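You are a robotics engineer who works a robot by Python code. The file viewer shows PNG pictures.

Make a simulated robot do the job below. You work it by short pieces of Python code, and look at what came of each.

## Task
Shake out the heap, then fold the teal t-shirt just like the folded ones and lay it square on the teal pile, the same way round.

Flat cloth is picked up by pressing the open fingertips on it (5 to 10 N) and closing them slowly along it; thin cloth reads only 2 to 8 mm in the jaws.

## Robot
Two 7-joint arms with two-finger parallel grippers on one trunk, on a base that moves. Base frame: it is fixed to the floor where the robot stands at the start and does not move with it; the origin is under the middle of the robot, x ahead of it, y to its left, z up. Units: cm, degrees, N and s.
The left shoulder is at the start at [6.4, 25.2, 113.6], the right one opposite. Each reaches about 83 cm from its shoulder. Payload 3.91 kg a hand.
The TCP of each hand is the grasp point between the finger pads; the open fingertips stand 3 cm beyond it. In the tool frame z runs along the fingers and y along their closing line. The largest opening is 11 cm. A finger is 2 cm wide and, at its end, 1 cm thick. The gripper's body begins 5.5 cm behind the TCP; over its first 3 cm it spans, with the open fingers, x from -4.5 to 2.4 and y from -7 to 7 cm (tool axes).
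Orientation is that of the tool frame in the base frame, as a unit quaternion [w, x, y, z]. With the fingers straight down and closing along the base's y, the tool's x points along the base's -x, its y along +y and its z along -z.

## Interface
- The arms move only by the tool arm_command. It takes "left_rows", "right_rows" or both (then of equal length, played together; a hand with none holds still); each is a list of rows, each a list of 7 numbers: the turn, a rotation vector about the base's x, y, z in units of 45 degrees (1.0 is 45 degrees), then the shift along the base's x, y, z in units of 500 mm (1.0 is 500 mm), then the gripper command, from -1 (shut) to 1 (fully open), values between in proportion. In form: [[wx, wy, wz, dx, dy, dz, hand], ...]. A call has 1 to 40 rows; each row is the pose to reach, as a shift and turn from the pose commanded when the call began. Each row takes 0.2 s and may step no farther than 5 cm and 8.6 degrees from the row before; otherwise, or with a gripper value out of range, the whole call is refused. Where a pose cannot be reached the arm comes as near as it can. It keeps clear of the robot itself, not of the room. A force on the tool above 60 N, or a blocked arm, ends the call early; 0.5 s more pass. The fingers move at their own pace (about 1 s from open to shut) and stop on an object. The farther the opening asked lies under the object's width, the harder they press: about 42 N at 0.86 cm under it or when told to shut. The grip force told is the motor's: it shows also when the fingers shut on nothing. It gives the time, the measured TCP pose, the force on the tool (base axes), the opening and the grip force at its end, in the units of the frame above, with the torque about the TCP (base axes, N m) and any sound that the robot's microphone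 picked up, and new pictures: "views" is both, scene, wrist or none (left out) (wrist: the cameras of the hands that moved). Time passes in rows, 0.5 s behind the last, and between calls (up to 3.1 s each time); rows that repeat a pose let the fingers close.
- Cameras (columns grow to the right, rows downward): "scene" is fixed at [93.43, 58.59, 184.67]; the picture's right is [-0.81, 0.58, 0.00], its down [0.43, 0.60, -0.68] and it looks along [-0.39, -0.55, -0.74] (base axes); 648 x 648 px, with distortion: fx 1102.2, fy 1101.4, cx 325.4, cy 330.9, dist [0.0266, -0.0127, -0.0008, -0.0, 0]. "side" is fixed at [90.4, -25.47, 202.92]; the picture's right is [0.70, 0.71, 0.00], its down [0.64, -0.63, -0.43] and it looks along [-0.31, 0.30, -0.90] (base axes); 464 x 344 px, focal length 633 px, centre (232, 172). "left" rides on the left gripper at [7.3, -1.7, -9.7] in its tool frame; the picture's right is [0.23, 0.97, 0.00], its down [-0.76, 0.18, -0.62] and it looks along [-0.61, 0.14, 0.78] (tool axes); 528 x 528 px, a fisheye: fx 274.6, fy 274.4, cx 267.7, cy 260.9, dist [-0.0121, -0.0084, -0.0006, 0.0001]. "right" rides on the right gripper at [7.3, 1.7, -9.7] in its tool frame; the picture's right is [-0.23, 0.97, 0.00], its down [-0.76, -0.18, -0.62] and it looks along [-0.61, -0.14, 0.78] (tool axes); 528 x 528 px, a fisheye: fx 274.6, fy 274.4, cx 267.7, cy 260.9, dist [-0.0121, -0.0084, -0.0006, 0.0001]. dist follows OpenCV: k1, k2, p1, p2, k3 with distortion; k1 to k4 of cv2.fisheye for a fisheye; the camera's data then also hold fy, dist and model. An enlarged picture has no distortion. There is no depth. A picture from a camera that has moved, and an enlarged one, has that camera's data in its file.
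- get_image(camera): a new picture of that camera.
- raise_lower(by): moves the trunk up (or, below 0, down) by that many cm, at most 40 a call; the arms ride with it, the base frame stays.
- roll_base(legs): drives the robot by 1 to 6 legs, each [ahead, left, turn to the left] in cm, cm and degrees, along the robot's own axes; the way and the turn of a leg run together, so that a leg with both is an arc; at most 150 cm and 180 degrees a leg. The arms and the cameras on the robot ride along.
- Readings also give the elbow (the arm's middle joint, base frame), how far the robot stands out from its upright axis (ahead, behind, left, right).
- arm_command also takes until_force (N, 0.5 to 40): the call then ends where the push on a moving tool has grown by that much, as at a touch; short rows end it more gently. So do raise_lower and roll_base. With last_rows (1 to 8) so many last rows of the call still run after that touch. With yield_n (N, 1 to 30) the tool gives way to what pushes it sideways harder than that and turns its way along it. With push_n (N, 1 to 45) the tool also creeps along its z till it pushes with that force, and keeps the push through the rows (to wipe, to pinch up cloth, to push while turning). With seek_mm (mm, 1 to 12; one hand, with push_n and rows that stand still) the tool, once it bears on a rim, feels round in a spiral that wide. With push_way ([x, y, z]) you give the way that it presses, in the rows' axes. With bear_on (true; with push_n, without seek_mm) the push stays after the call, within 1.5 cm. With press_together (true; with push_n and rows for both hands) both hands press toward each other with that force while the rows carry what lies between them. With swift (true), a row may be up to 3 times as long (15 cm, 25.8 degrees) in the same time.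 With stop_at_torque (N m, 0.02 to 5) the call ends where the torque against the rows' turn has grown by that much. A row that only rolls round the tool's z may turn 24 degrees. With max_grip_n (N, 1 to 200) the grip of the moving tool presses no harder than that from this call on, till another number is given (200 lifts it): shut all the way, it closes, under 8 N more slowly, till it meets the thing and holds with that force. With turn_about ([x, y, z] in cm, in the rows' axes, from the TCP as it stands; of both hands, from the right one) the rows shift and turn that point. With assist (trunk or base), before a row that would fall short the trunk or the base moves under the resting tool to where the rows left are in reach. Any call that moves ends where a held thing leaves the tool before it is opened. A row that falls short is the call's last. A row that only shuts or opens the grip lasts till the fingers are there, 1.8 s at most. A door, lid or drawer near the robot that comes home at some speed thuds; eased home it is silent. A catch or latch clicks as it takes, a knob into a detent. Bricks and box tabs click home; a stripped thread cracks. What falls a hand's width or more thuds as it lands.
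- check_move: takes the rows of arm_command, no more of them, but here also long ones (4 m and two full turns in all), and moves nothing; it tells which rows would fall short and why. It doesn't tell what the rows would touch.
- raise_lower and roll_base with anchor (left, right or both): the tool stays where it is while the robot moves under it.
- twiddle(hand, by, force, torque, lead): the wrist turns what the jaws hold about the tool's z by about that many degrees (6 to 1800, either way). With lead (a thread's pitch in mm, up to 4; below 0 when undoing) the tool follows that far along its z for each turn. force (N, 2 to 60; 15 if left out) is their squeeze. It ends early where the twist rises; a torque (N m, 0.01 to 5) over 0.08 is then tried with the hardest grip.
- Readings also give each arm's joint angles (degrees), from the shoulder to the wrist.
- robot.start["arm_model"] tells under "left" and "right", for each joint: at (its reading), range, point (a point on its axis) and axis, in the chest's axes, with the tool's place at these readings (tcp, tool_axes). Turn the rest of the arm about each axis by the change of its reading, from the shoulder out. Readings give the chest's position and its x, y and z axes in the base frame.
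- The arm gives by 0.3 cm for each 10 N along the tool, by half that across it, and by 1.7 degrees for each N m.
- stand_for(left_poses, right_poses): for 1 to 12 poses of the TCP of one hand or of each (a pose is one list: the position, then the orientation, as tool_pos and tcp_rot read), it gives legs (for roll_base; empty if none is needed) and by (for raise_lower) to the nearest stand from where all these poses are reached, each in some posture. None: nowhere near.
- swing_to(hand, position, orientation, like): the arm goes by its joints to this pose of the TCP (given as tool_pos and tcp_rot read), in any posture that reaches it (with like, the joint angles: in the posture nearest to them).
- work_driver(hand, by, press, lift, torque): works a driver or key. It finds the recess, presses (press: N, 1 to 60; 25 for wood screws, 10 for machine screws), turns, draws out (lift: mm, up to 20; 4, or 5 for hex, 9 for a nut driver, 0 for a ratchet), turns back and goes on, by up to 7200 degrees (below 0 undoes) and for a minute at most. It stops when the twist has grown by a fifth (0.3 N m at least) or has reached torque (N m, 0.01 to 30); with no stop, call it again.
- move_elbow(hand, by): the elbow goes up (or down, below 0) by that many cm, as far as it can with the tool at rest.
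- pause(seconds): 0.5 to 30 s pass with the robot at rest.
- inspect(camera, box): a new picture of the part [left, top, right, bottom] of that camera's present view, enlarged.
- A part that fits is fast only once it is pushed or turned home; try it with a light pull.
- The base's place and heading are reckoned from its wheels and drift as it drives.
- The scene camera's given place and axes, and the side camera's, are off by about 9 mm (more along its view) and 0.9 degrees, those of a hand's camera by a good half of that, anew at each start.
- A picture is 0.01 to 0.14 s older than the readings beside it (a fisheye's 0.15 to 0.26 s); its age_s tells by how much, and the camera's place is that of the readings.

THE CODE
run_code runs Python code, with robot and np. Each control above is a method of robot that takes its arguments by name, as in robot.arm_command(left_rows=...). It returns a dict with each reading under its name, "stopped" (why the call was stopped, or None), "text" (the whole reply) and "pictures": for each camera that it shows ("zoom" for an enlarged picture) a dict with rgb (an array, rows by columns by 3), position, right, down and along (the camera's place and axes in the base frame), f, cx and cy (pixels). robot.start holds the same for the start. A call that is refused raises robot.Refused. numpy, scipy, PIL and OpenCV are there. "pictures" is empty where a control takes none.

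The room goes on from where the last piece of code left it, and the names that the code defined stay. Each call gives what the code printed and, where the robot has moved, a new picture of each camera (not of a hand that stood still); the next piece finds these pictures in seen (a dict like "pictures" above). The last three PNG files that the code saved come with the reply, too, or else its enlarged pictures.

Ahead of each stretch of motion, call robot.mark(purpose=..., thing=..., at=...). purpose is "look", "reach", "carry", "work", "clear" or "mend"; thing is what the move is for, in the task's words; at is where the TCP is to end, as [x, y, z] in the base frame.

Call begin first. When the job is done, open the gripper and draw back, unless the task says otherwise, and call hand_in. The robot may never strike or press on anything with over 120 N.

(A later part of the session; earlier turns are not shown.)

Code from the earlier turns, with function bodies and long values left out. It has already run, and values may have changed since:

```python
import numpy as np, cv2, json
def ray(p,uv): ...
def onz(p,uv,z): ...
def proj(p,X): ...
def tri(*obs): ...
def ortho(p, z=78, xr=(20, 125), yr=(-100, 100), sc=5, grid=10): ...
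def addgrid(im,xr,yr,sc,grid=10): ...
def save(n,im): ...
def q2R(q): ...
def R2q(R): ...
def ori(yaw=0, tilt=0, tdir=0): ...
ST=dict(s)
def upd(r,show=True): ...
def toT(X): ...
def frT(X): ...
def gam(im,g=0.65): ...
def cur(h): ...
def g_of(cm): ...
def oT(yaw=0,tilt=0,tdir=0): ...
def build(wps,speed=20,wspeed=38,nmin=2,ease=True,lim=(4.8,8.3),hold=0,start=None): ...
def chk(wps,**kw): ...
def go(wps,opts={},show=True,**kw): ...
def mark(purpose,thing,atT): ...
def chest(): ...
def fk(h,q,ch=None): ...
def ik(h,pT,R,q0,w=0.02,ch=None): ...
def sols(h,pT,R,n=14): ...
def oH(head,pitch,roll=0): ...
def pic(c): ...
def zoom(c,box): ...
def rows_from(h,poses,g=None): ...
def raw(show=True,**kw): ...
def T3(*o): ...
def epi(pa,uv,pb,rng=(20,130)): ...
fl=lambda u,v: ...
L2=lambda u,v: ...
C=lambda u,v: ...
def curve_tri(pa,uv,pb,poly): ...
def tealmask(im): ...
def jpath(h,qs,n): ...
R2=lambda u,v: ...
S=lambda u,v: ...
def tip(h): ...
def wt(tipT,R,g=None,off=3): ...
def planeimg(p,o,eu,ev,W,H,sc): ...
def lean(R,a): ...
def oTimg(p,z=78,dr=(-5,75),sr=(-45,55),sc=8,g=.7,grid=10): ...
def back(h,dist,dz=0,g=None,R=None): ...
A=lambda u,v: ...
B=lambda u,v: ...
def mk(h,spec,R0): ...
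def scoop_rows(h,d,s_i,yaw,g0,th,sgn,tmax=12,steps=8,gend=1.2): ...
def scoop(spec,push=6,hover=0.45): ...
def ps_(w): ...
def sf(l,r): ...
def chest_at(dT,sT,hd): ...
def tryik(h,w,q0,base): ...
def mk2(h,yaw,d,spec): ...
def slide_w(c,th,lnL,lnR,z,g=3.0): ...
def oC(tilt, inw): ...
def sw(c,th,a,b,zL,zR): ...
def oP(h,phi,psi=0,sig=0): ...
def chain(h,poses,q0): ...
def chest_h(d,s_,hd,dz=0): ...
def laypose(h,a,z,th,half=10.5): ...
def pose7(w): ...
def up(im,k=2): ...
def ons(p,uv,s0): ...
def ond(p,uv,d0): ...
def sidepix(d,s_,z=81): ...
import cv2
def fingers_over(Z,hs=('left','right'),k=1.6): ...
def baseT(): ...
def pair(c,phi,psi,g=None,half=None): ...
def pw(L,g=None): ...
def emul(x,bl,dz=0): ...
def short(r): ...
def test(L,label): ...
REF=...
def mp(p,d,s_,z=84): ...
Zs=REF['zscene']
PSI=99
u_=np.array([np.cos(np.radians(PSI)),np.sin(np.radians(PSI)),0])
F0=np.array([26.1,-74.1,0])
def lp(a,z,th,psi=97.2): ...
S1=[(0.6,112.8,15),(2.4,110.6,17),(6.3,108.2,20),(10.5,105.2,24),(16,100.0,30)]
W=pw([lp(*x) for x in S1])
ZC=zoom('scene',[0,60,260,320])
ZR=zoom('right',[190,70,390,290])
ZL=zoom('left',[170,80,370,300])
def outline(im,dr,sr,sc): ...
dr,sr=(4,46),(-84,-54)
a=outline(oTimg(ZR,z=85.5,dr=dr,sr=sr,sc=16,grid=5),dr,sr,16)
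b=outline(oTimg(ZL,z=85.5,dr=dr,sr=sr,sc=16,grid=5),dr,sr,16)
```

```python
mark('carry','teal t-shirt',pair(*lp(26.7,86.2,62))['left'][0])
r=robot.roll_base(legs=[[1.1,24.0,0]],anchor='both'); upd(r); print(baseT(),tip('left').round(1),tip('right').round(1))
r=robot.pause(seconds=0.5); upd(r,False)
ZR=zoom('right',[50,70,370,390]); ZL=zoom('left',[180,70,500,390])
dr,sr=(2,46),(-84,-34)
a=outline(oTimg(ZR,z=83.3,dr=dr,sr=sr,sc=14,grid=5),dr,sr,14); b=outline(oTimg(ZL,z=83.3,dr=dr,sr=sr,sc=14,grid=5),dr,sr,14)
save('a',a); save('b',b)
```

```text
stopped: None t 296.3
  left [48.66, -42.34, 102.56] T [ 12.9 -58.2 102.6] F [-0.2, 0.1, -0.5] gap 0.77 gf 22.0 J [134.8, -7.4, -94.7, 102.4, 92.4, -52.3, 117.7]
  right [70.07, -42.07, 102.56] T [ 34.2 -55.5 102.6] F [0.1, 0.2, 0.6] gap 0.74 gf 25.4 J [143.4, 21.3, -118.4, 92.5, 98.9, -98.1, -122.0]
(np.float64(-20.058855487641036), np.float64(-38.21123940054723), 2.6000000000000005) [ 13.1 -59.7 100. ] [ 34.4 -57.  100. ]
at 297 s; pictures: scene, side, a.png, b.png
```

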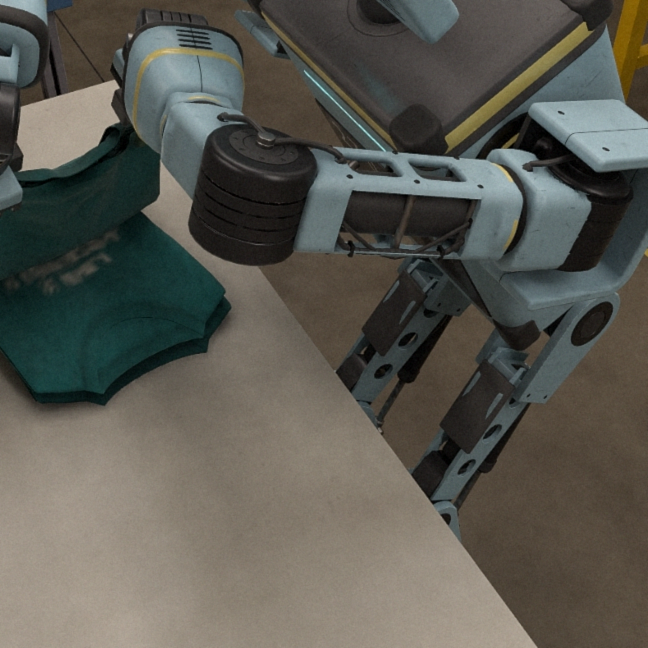

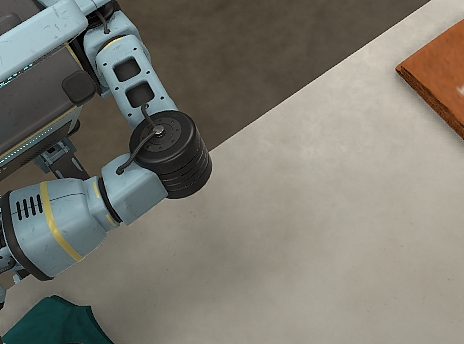

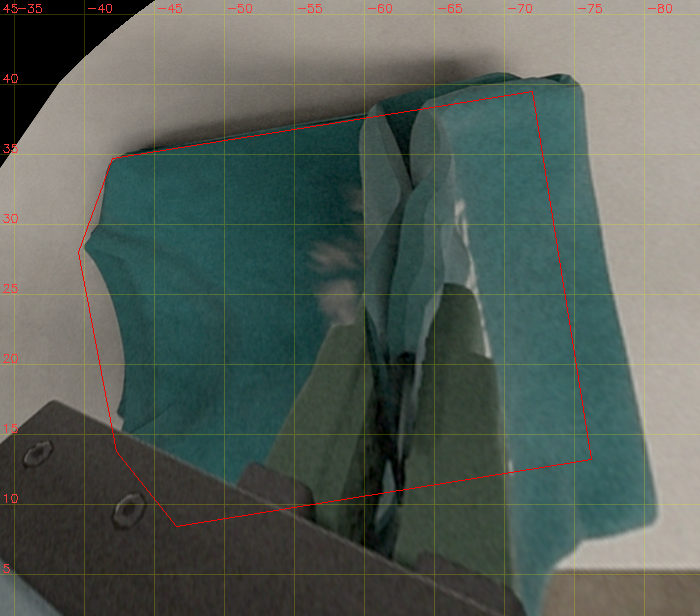

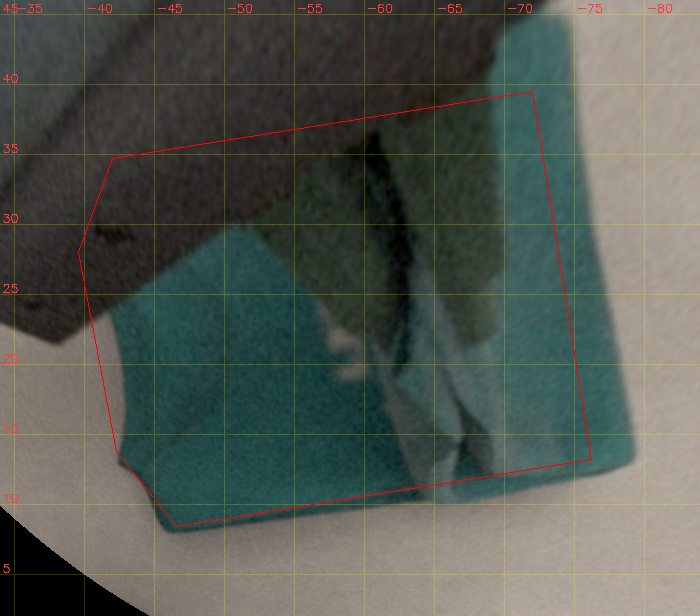

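```python
print(r['text'][:200])
F0=np.array([26.2,-73.9,0])
for th in (52,57,62):
    test([lp(*x) for x in [(20.3,95.5,38),(23.8,91.2,th-10),(26.9,86.2,th)]],('lay',th))
    test([lp(*x) for x in [(20.3,95.5,38),(23.8,91.2,th-10),(26.9,86.2,th),(27,86.8,th),(31,86.8,th-3),(35,87,th-8),(38,92,th-20)]],('out',th))
```

```text
t: 297.0
left_tool_pos: [48.71, -42.26, 102.58]
left_tcp_rot: [0.003, -0.003, 0.966, -0.259]
left_contact_force: [-0.3, 0.1, -0.5]
left_mean force: [-0.3, 0.07, -0.63]
left_torque: [0.07, -0.06, -0.02
('lay', 52) 4 ['every row is in reach']
('out', 52) 9 ['every row is in reach']
('lay', 57) 5 ['every row is in reach']
('out', 57) 9 ["right hand would fall short: row 7, 8 (row 7: the arm would meet the robot's body; short by 1.7 cm and 2.0 degrees"]
('lay', 62) 5 ['every row is in reach']
('out', 62) 9 ['left hand would fall short: row 9 (row 9: joint 4 at its end (1 is at the shoulder); short by 1.0 cm and 2.0 degrees; the last pose is in reach with the trunk moved by 5.0 cm', "right hand would fall short: row 6, 7, 8, 9 (row 6: the arm would meet the robot's body; short by 2.0 cm and 1.0 degrees"]
at 297 s; pictures: scene, side
```

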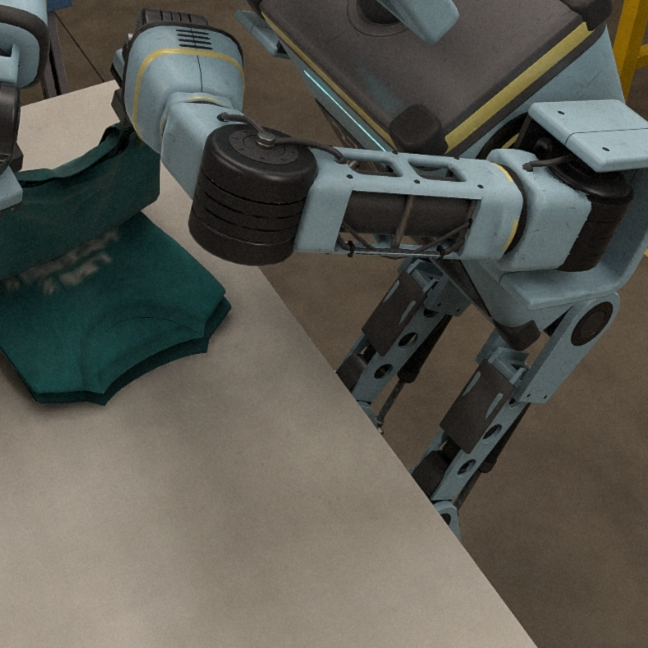

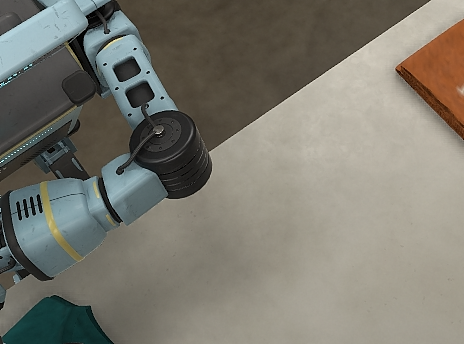

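```python
S2=[(20.3,95.6,38),(24.0,91.0,48),(26.6,86.3,58)]
W=pw([lp(*x) for x in S2]); mark('carry','teal t-shirt',W['left'][-1][0])
r=go(W,speed=7,wspeed=15)
ZR=zoom('right',[60,20,400,360]); ZL=zoom('left',[130,10,470,350])
dr,sr=(2,46),(-84,-34)
a=outline(oTimg(ZR,z=86,dr=dr,sr=sr,sc=12,grid=5),dr,sr,12); b=outline(oTimg(ZL,z=86,dr=dr,sr=sr,sc=12,grid=5),dr,sr,12)
save('a',np.hstack([a,b])); ZC=zoom('scene',[0,130,300,430]); save('b',gam(ZC['rgb'],.6)); ZS=zoom('side',[0,244,135,344]); save('c',up(gam(ZS['rgb'],.6),1.5))
```

```text
stopped: None t 300.5
  left [48.15, -30.46, 87.88] T [ 11.  -46.5  87.9] F [-0.8, -0.4, -0.6] gap 0.77 gf 22.1 J [99.7, 23.7, -107.0, 127.9, 24.3, -31.8, 136.9]
  right [69.59, -30.25, 87.92] T [ 32.3 -43.8  87.9] F [0.8, -0.2, 0.6] gap 0.74 gf 25.2 J [121.3, -14.1, -131.4, 63.5, 93.0, -108.5, -113.1]
  >> ["left joints allow a turn about the tool's z of: [360.0, -120.0]", "right joints allow a turn about the tool's z of: [130.0, -50.0]"]
at 301 s; pictures: scene, right, left, side, a.png, b.png, c.png
```

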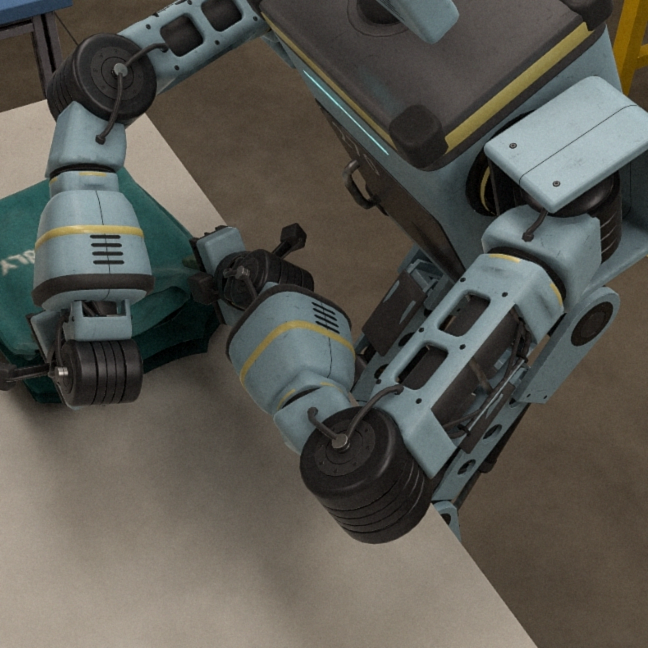

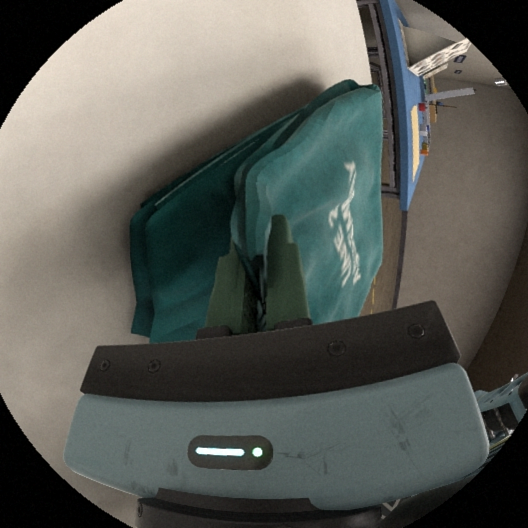

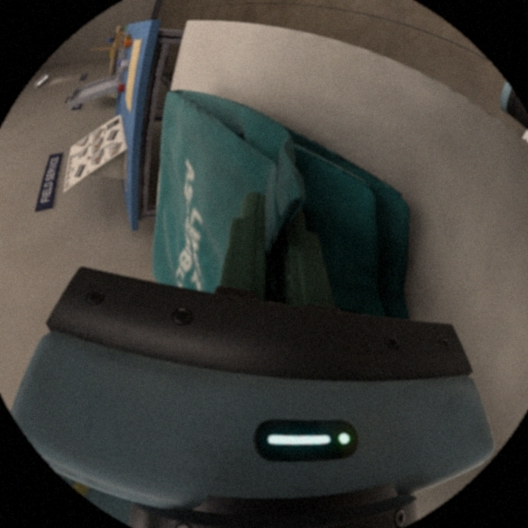

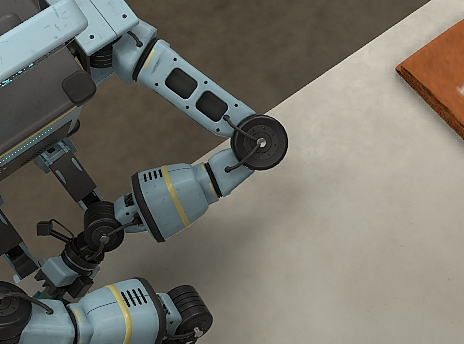

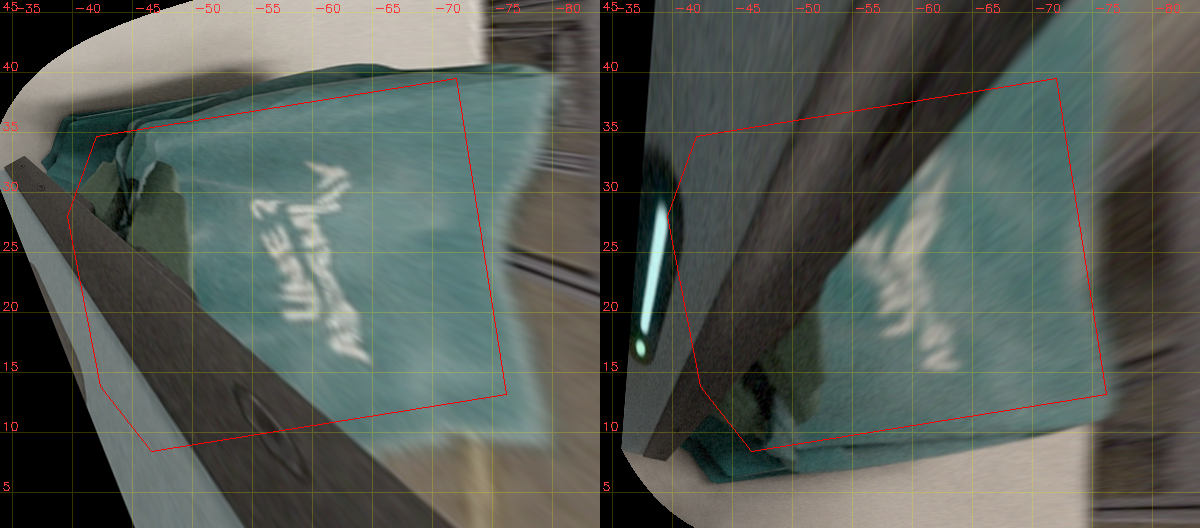

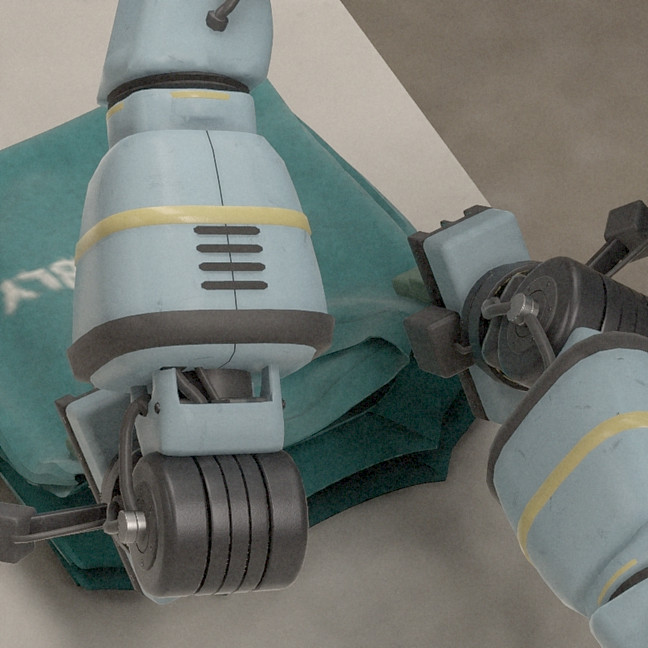

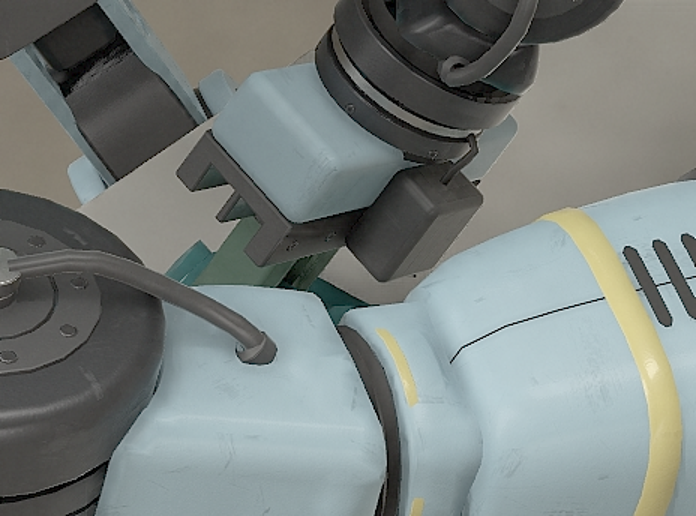

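```python
v_=np.array([u_[1],-u_[0],0])
def av(X): X=np.array(X,float); return ((X-F0)@u_).round(1),((X-F0)@v_).round(1)
for z in (85.5,86.5): print('fold edge',z,[av(toT(onz(ZC,uv,z))) for uv in((0,150),(105,106))],'side',[av(toT(onz(ZC,uv,z))) for uv in((272,85),(330,145),(400,222))])
print('pile fold, same camera',[av(toT(onz(REF['scene'],uv,84))) for uv in((0,212),(98,171))])
ZR2=zoom('right',[120,60,400,340]); ZL2=zoom('left',[140,60,420,340])
save('a',up(gam(ZR2['rgb'],.55),1.6)); save('b',up(gam(ZL2['rgb'],.55),1.6))
```

```text
fold edge 85.5 [(np.float64(-1.9), np.float64(2.6)), (np.float64(-1.7), np.float64(-4.8))] side [(np.float64(3.1), np.float64(-14.4)), (np.float64(10.6), np.float64(-14.2)), (np.float64(19.4), np.float64(-13.8))]
fold edge 86.5 [(np.float64(-0.7), np.float64(2.9)), (np.float64(-0.5), np.float64(-4.4))] side [(np.float64(4.3), np.float64(-13.9)), (np.float64(11.6), np.float64(-13.7)), (np.float64(20.4), np.float64(-13.3))]
pile fold, same camera [(np.float64(-1.2), np.float64(3.2)), (np.float64(-0.7), np.float64(-11.9))]
at 301 s; pictures: a.png, b.png
```

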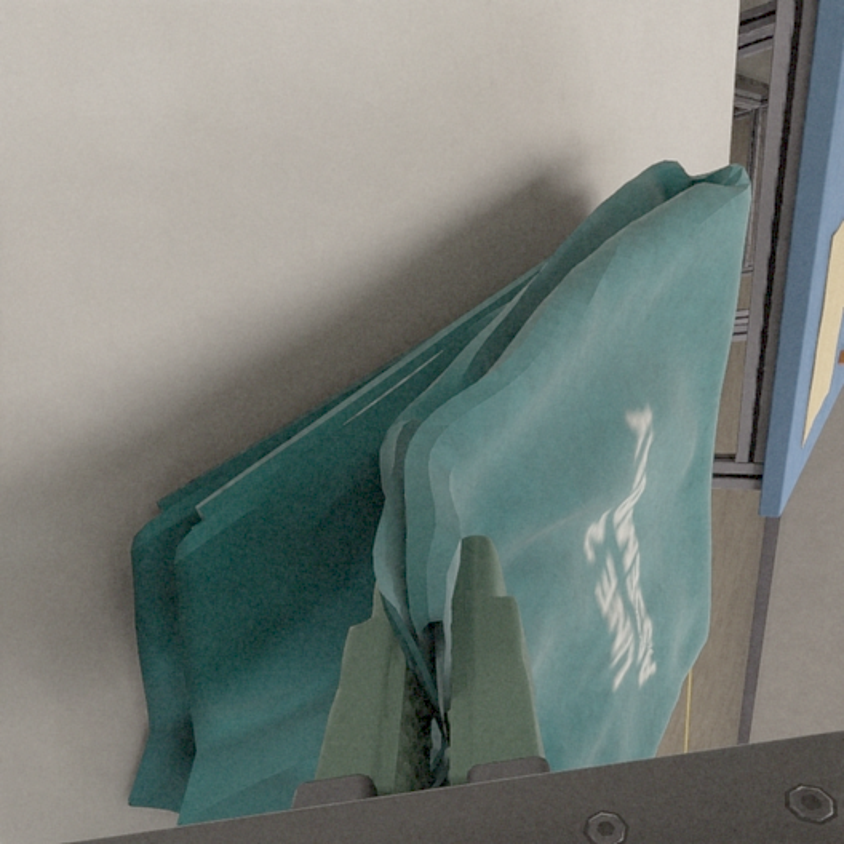

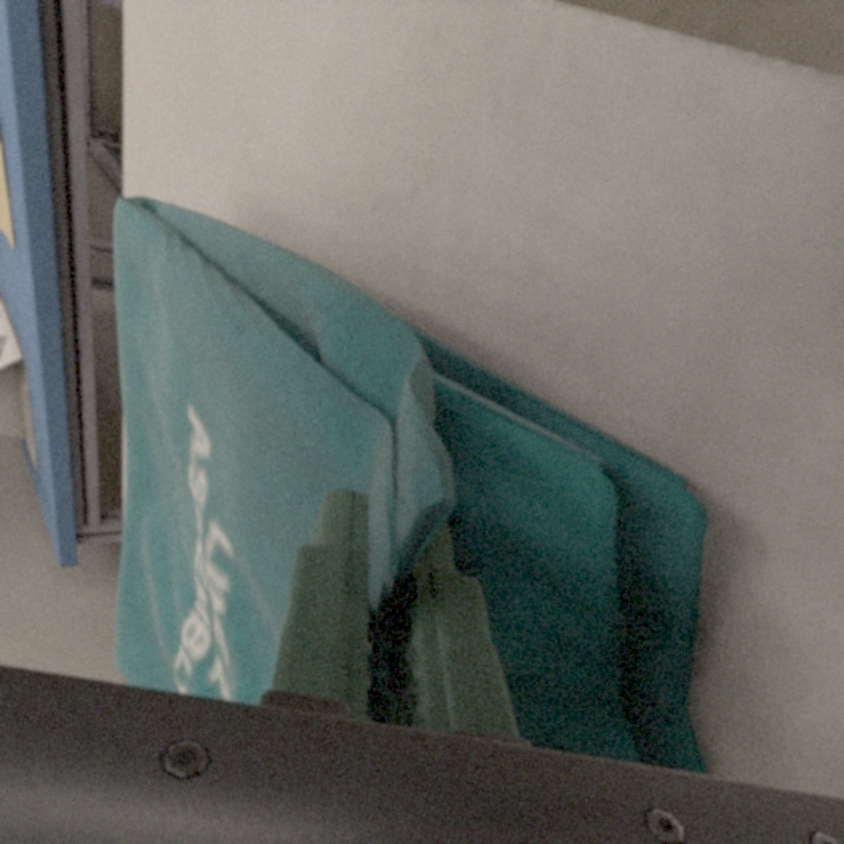

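```python
OUT=[(30.3,87.0,53),(34.3,87.2,46),(36.5,90,38),(37,98,25)]
test([lp(26.7,87,57)]+[lp(*x) for x in OUT],'out')
```

```text
out 5 ['every row is in reach']
at 301 s; pictures: scene, side
```

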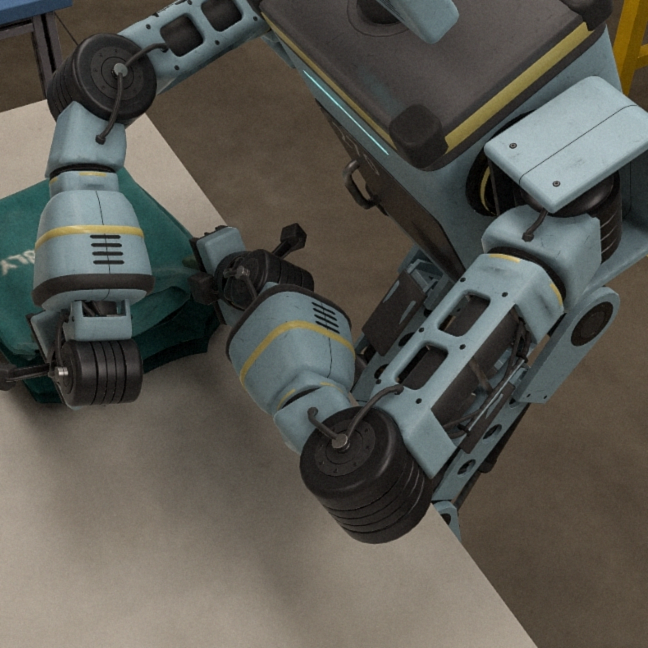

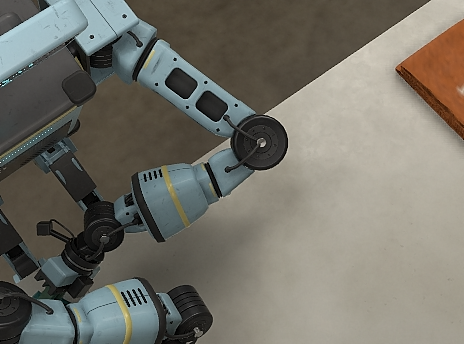

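```python
W1=pw([lp(26.6,87.0,58)],g=4.0)
W2=pw([lp(30.3,86.9,53),lp(34.6,86.9,46),lp(36.8,89.5,39),lp(37.3,97,27)],g=4.0)
mark('clear','teal t-shirt',W2['left'][-1][0])
r=go(W1,nmin=4,ease=False,show=False)
print([ST[h+'_finger_gap'] for h in('left','right')],[ST[h+'_contact_force'] for h in('left','right')])
r=go(W2,speed=6.5,wspeed=15)
ZR=zoom('right',[130,20,450,340]); ZL=zoom('left',[80,10,400,330])
save('a',up(gam(ZR['rgb'],.55),1.5)); save('b',up(gam(ZL['rgb'],.55),1.5))
dr,sr=(2,46),(-84,-34)
a=outline(oTimg(ZR,z=85.7,dr=dr,sr=sr,sc=12,grid=5),dr,sr,12); b=outline(oTimg(ZL,z=85.7,dr=dr,sr=sr,sc=12,grid=5),dr,sr,12)
save('c',np.hstack([a,b]))
```

```text
>> ["left joints allow a turn about the tool's z of: [200.0, -120.0]", "right joints allow a turn about the tool's z of: [120.0, -50.0]"]
[3.97, 3.97] [[-0.5, -0.4, -0.8], [0.9, 0.1, 0.5]]
stopped: None t 305.7
  left [47.86, -20.93, 99.61] T [  9.6 -37.1  99.6] F [-0.6, 0.2, -0.3] gap 3.97 gf 0.0 J [147.0, 23.8, -111.0, 138.9, 89.0, -40.7, 120.5]
  right [69.21, -20.74, 99.6] T [ 30.8 -34.4  99.6] F [0.5, 0.3, 0.8] gap 3.97 gf 0.2 J [130.6, -7.8, -105.9, 68.0, 99.7, -104.7, -112.8]
  >> ["left joints allow a turn about the tool's z of: [290.0, -50.0]", "right joints allow a turn about the tool's z of: [170.0, -60.0]"]
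at 306 s; pictures: scene, right, left, side, a.png, b.png, c.png
```

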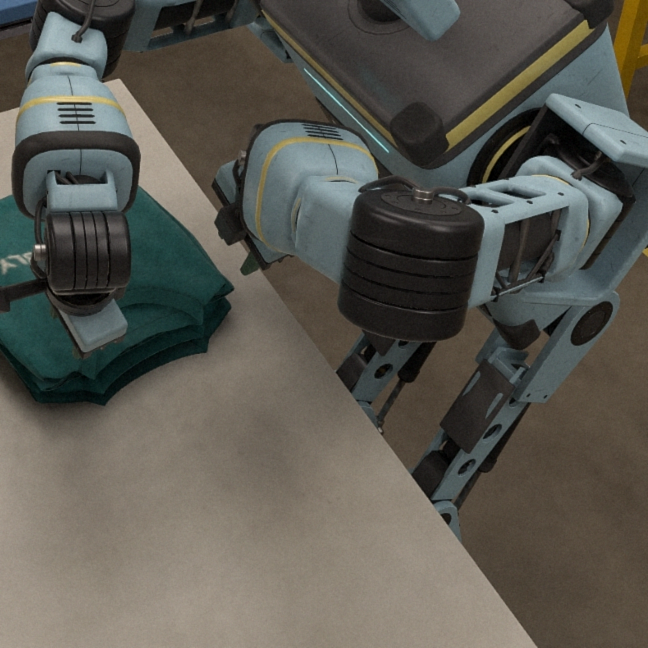

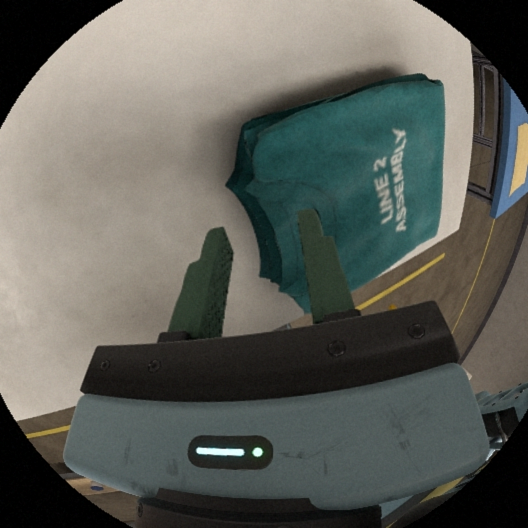

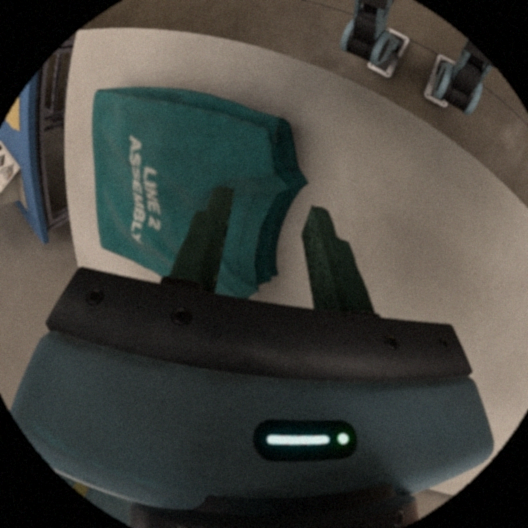

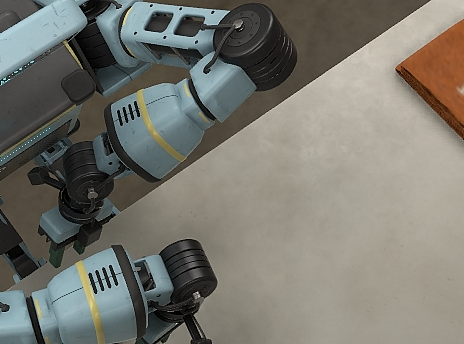

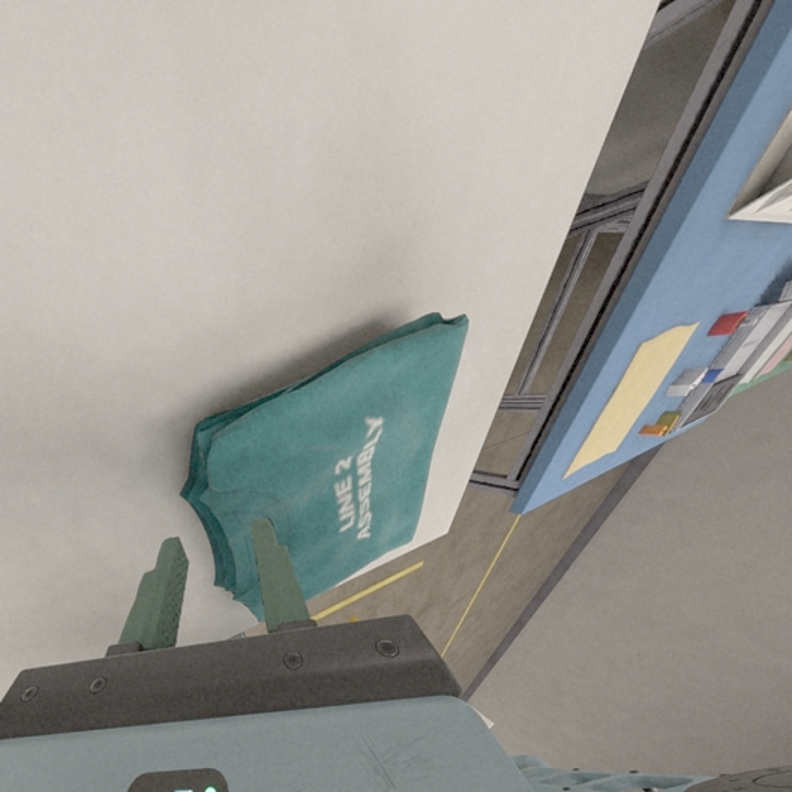

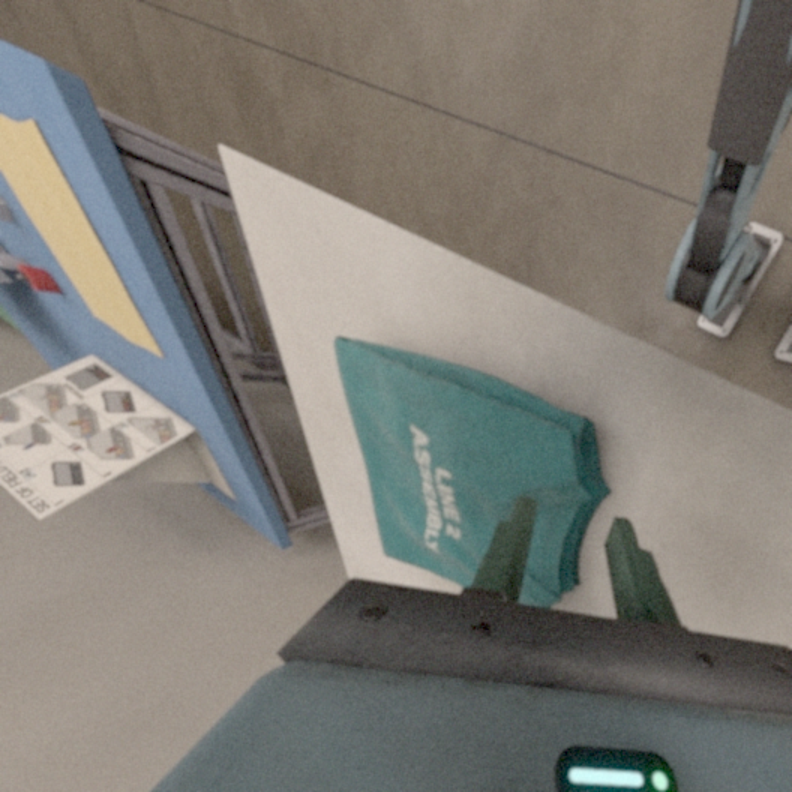

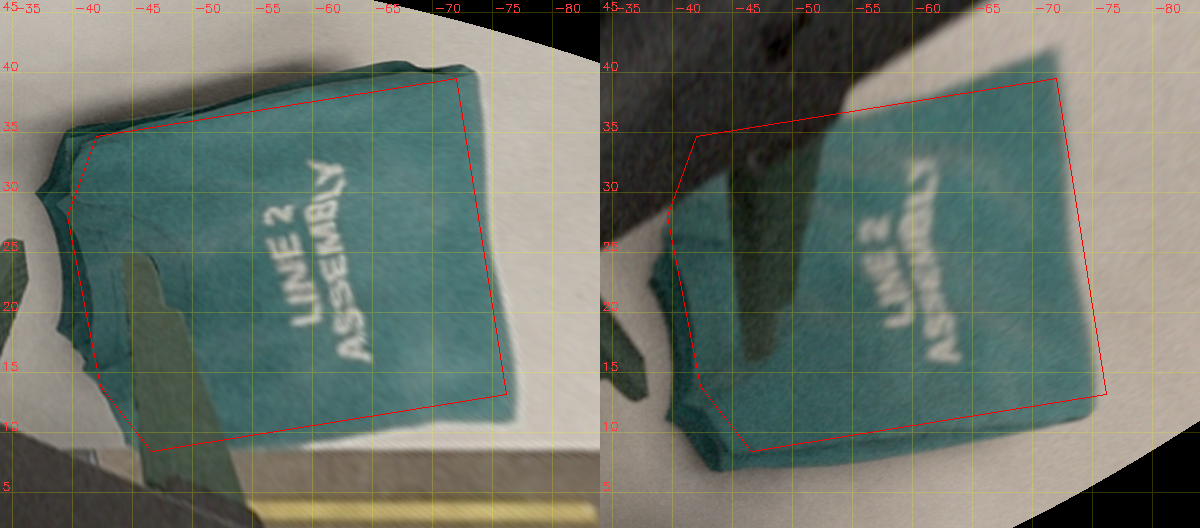

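```python
ZR=zoom('right',[215,60,455,320]); save('a',up(gam(ZR['rgb'],.55),1.7))
ZC=zoom('scene',[0,160,260,420]); save('b',up(gam(ZC['rgb'],.5),1.3))
ZL=zoom('left',[80,70,320,310]); save('c',up(gam(ZL['rgb'],.55),1.6))
```

```text
at 306 s; pictures: a.png, b.png, c.png
```

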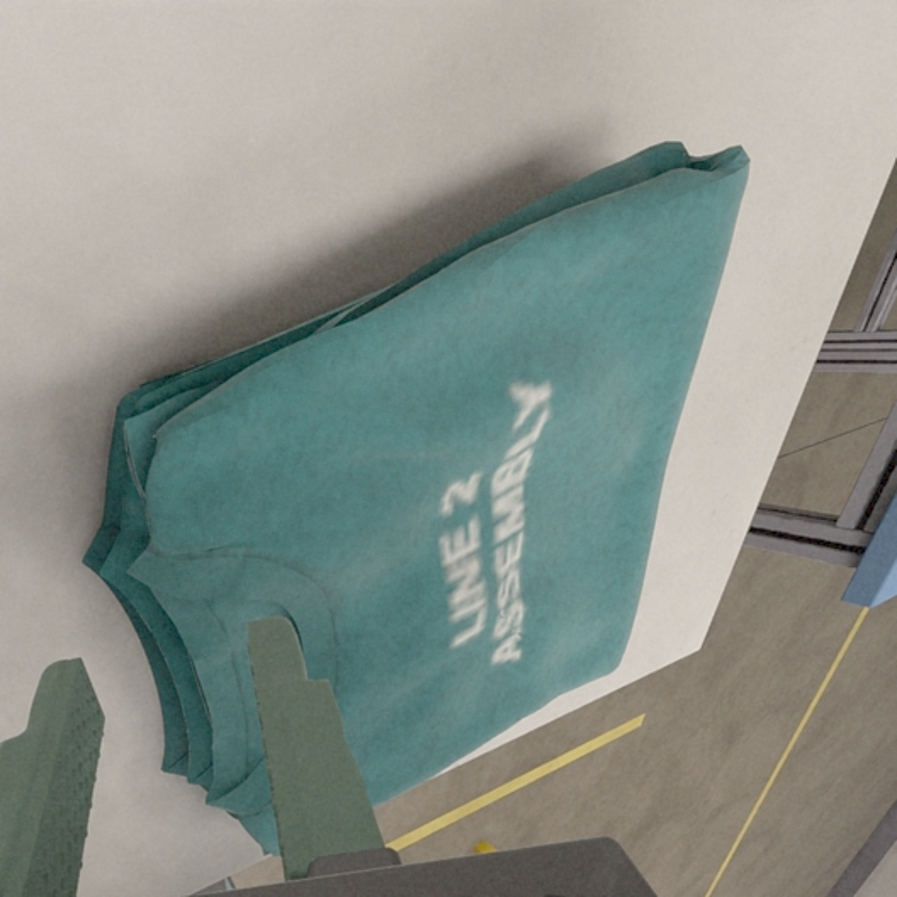

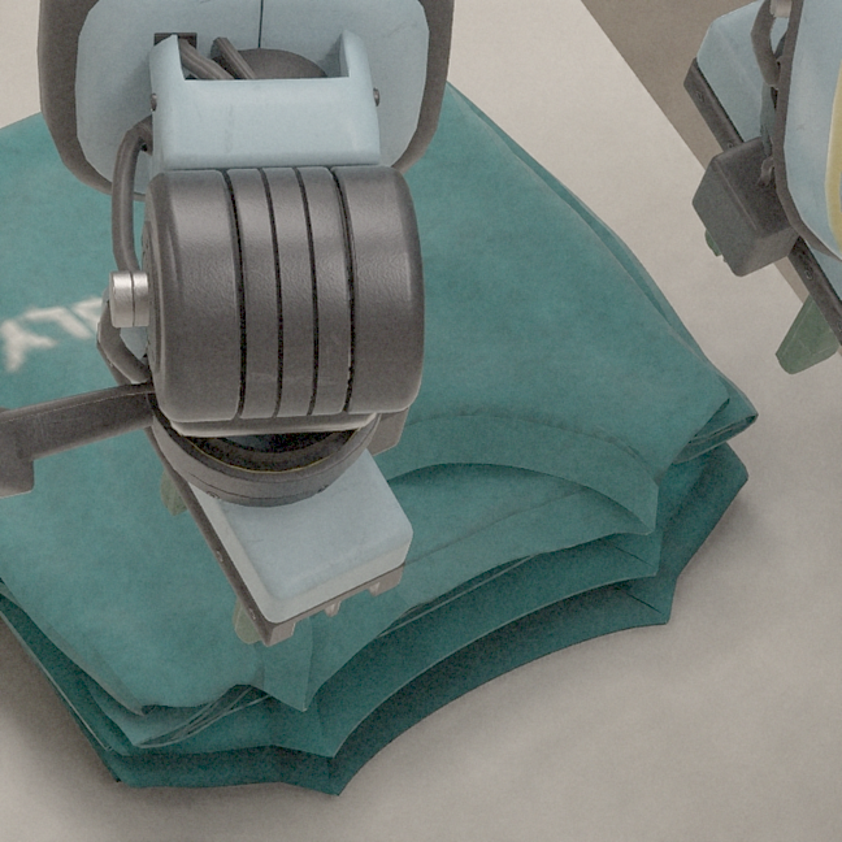

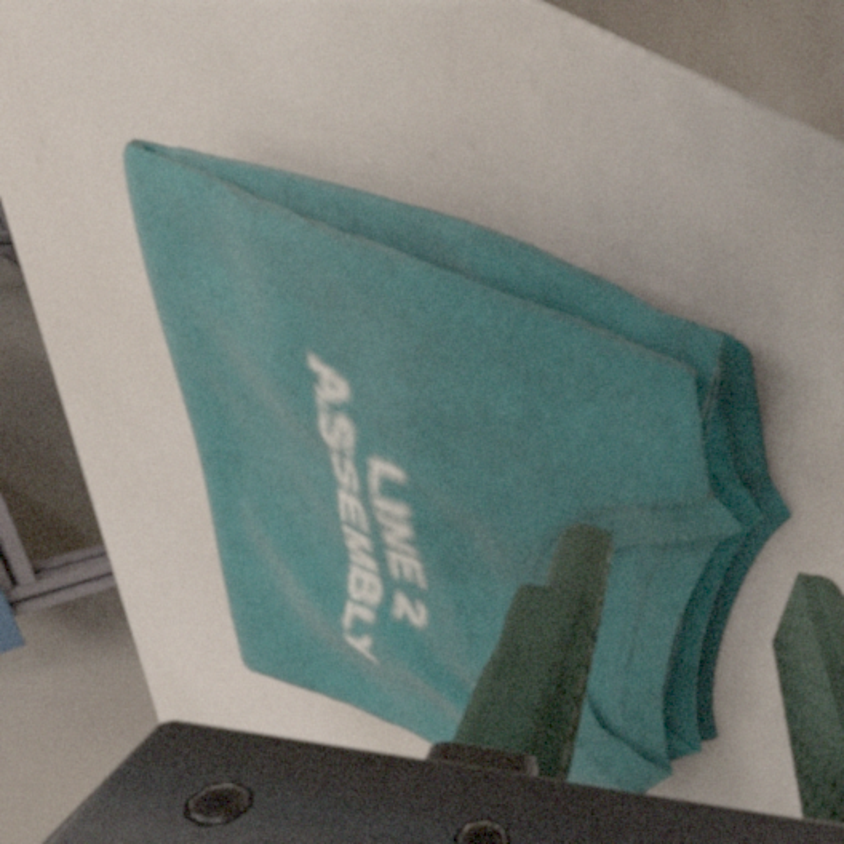

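```python
W=pw([lp(36,104,12)],g=11)
c=chk(W,speed=10)
if 'every row' in c['text']:
    mark('clear','teal t-shirt',W['left'][-1][0]); r=go(W,speed=10,show=False)
    mark('clear','teal t-shirt',W['left'][-1][0]+np.array([-36,-1.6,0]))
    r=robot.roll_base(legs=[[-36,0,0]]); upd(r)
    r=robot.pause(seconds=0.6); upd(r,False)
    ZF=zoom('scene',[0,140,290,430]); save('a',np.hstack([gam(Zs['rgb'],.6),gam(ZF['rgb'],.6)]))
    dr,sr=(0,45),(-85,-30)
    save('b',np.hstack([oTimg(Zs,z=84,dr=dr,sr=sr,sc=12,grid=5),oTimg(ZF,z=86.2,dr=dr,sr=sr,sc=12,grid=5)]))
```

```text
4 rows: every row is in reach
  >> ["left joints allow a turn about the tool's z of: [0.0, -70.0]", "right joints allow a turn about the tool's z of: [300.0, -60.0]"]
stopped: None t 310.8
  left [12.06, -20.09, 107.02] T [-26.  -40.4 107. ] F [-0.1, -0.1, -0.1] gap 11.01 gf 0.1 J [123.8, 13.8, -72.7, 125.4, 101.1, -90.4, 118.0]
  right [33.51, -19.92, 106.99] T [ -4.7 -37.7 107. ] F [0.0, 0.2, 1.4] gap 10.98 gf 0.0 J [136.1, 4.6, -96.4, 76.7, 105.1, -100.6, -113.7]
at 311 s; pictures: scene, right, left, side, a.png, b.png
```

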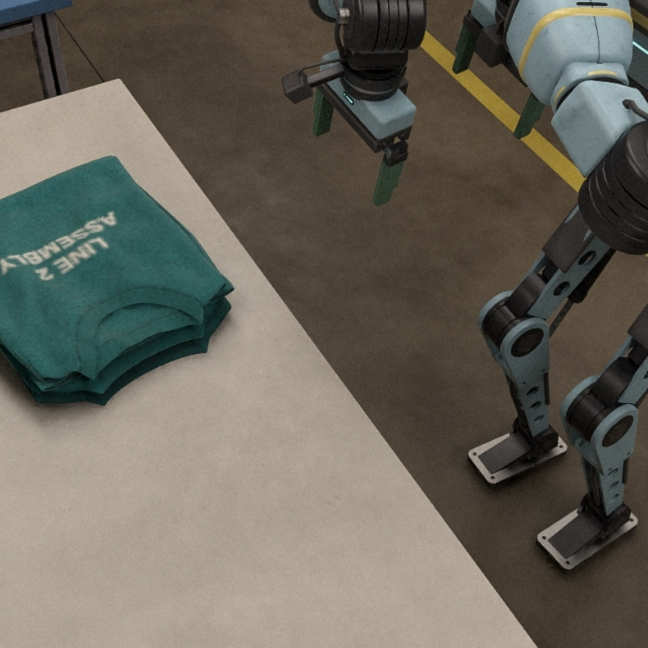

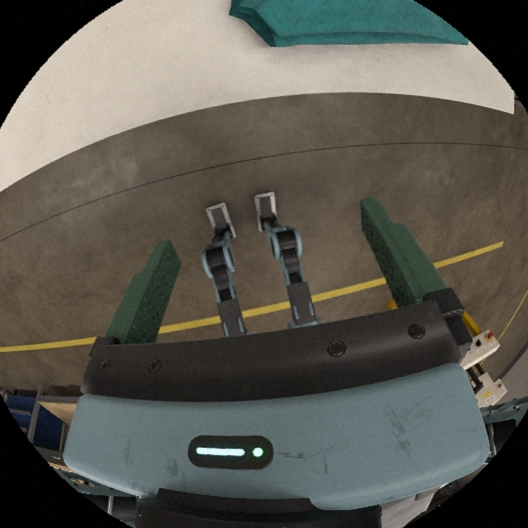

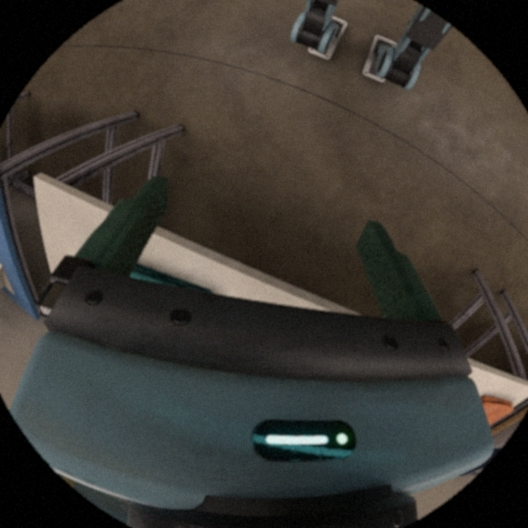

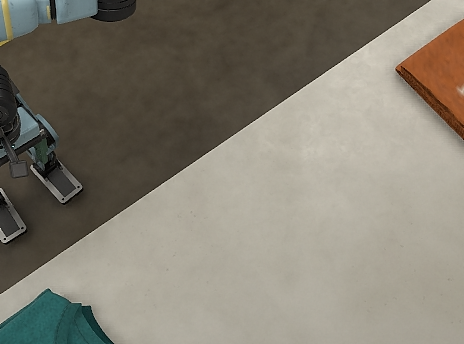

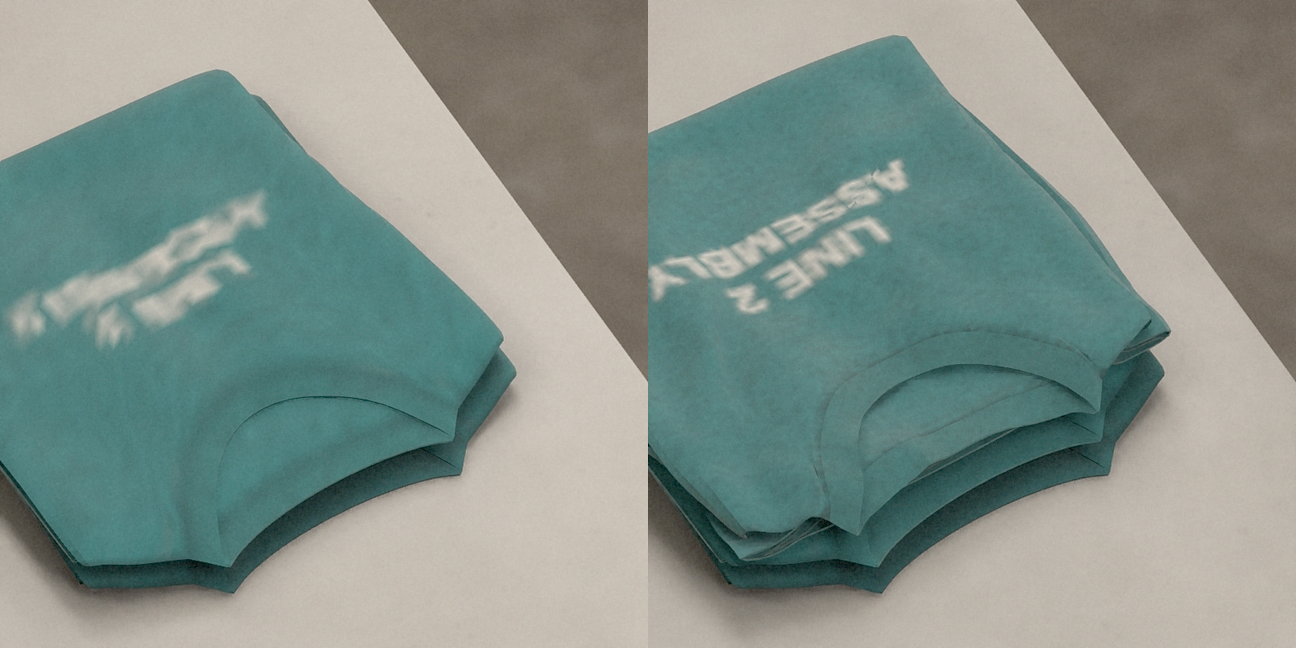

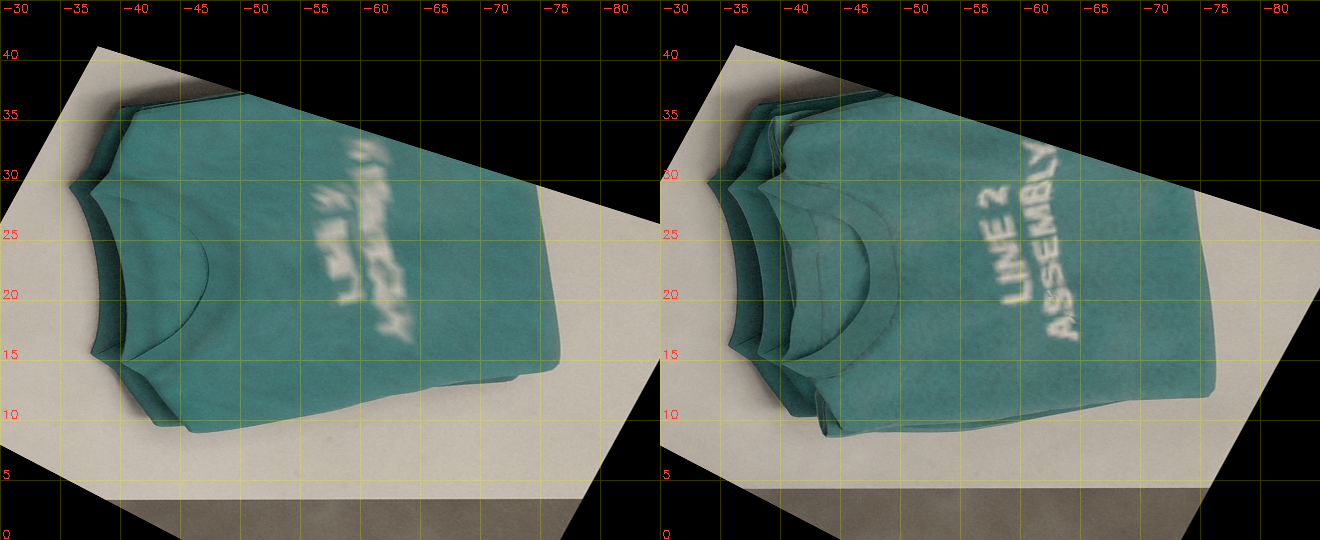

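Request:
hand_in()

```text
Handed in.
```

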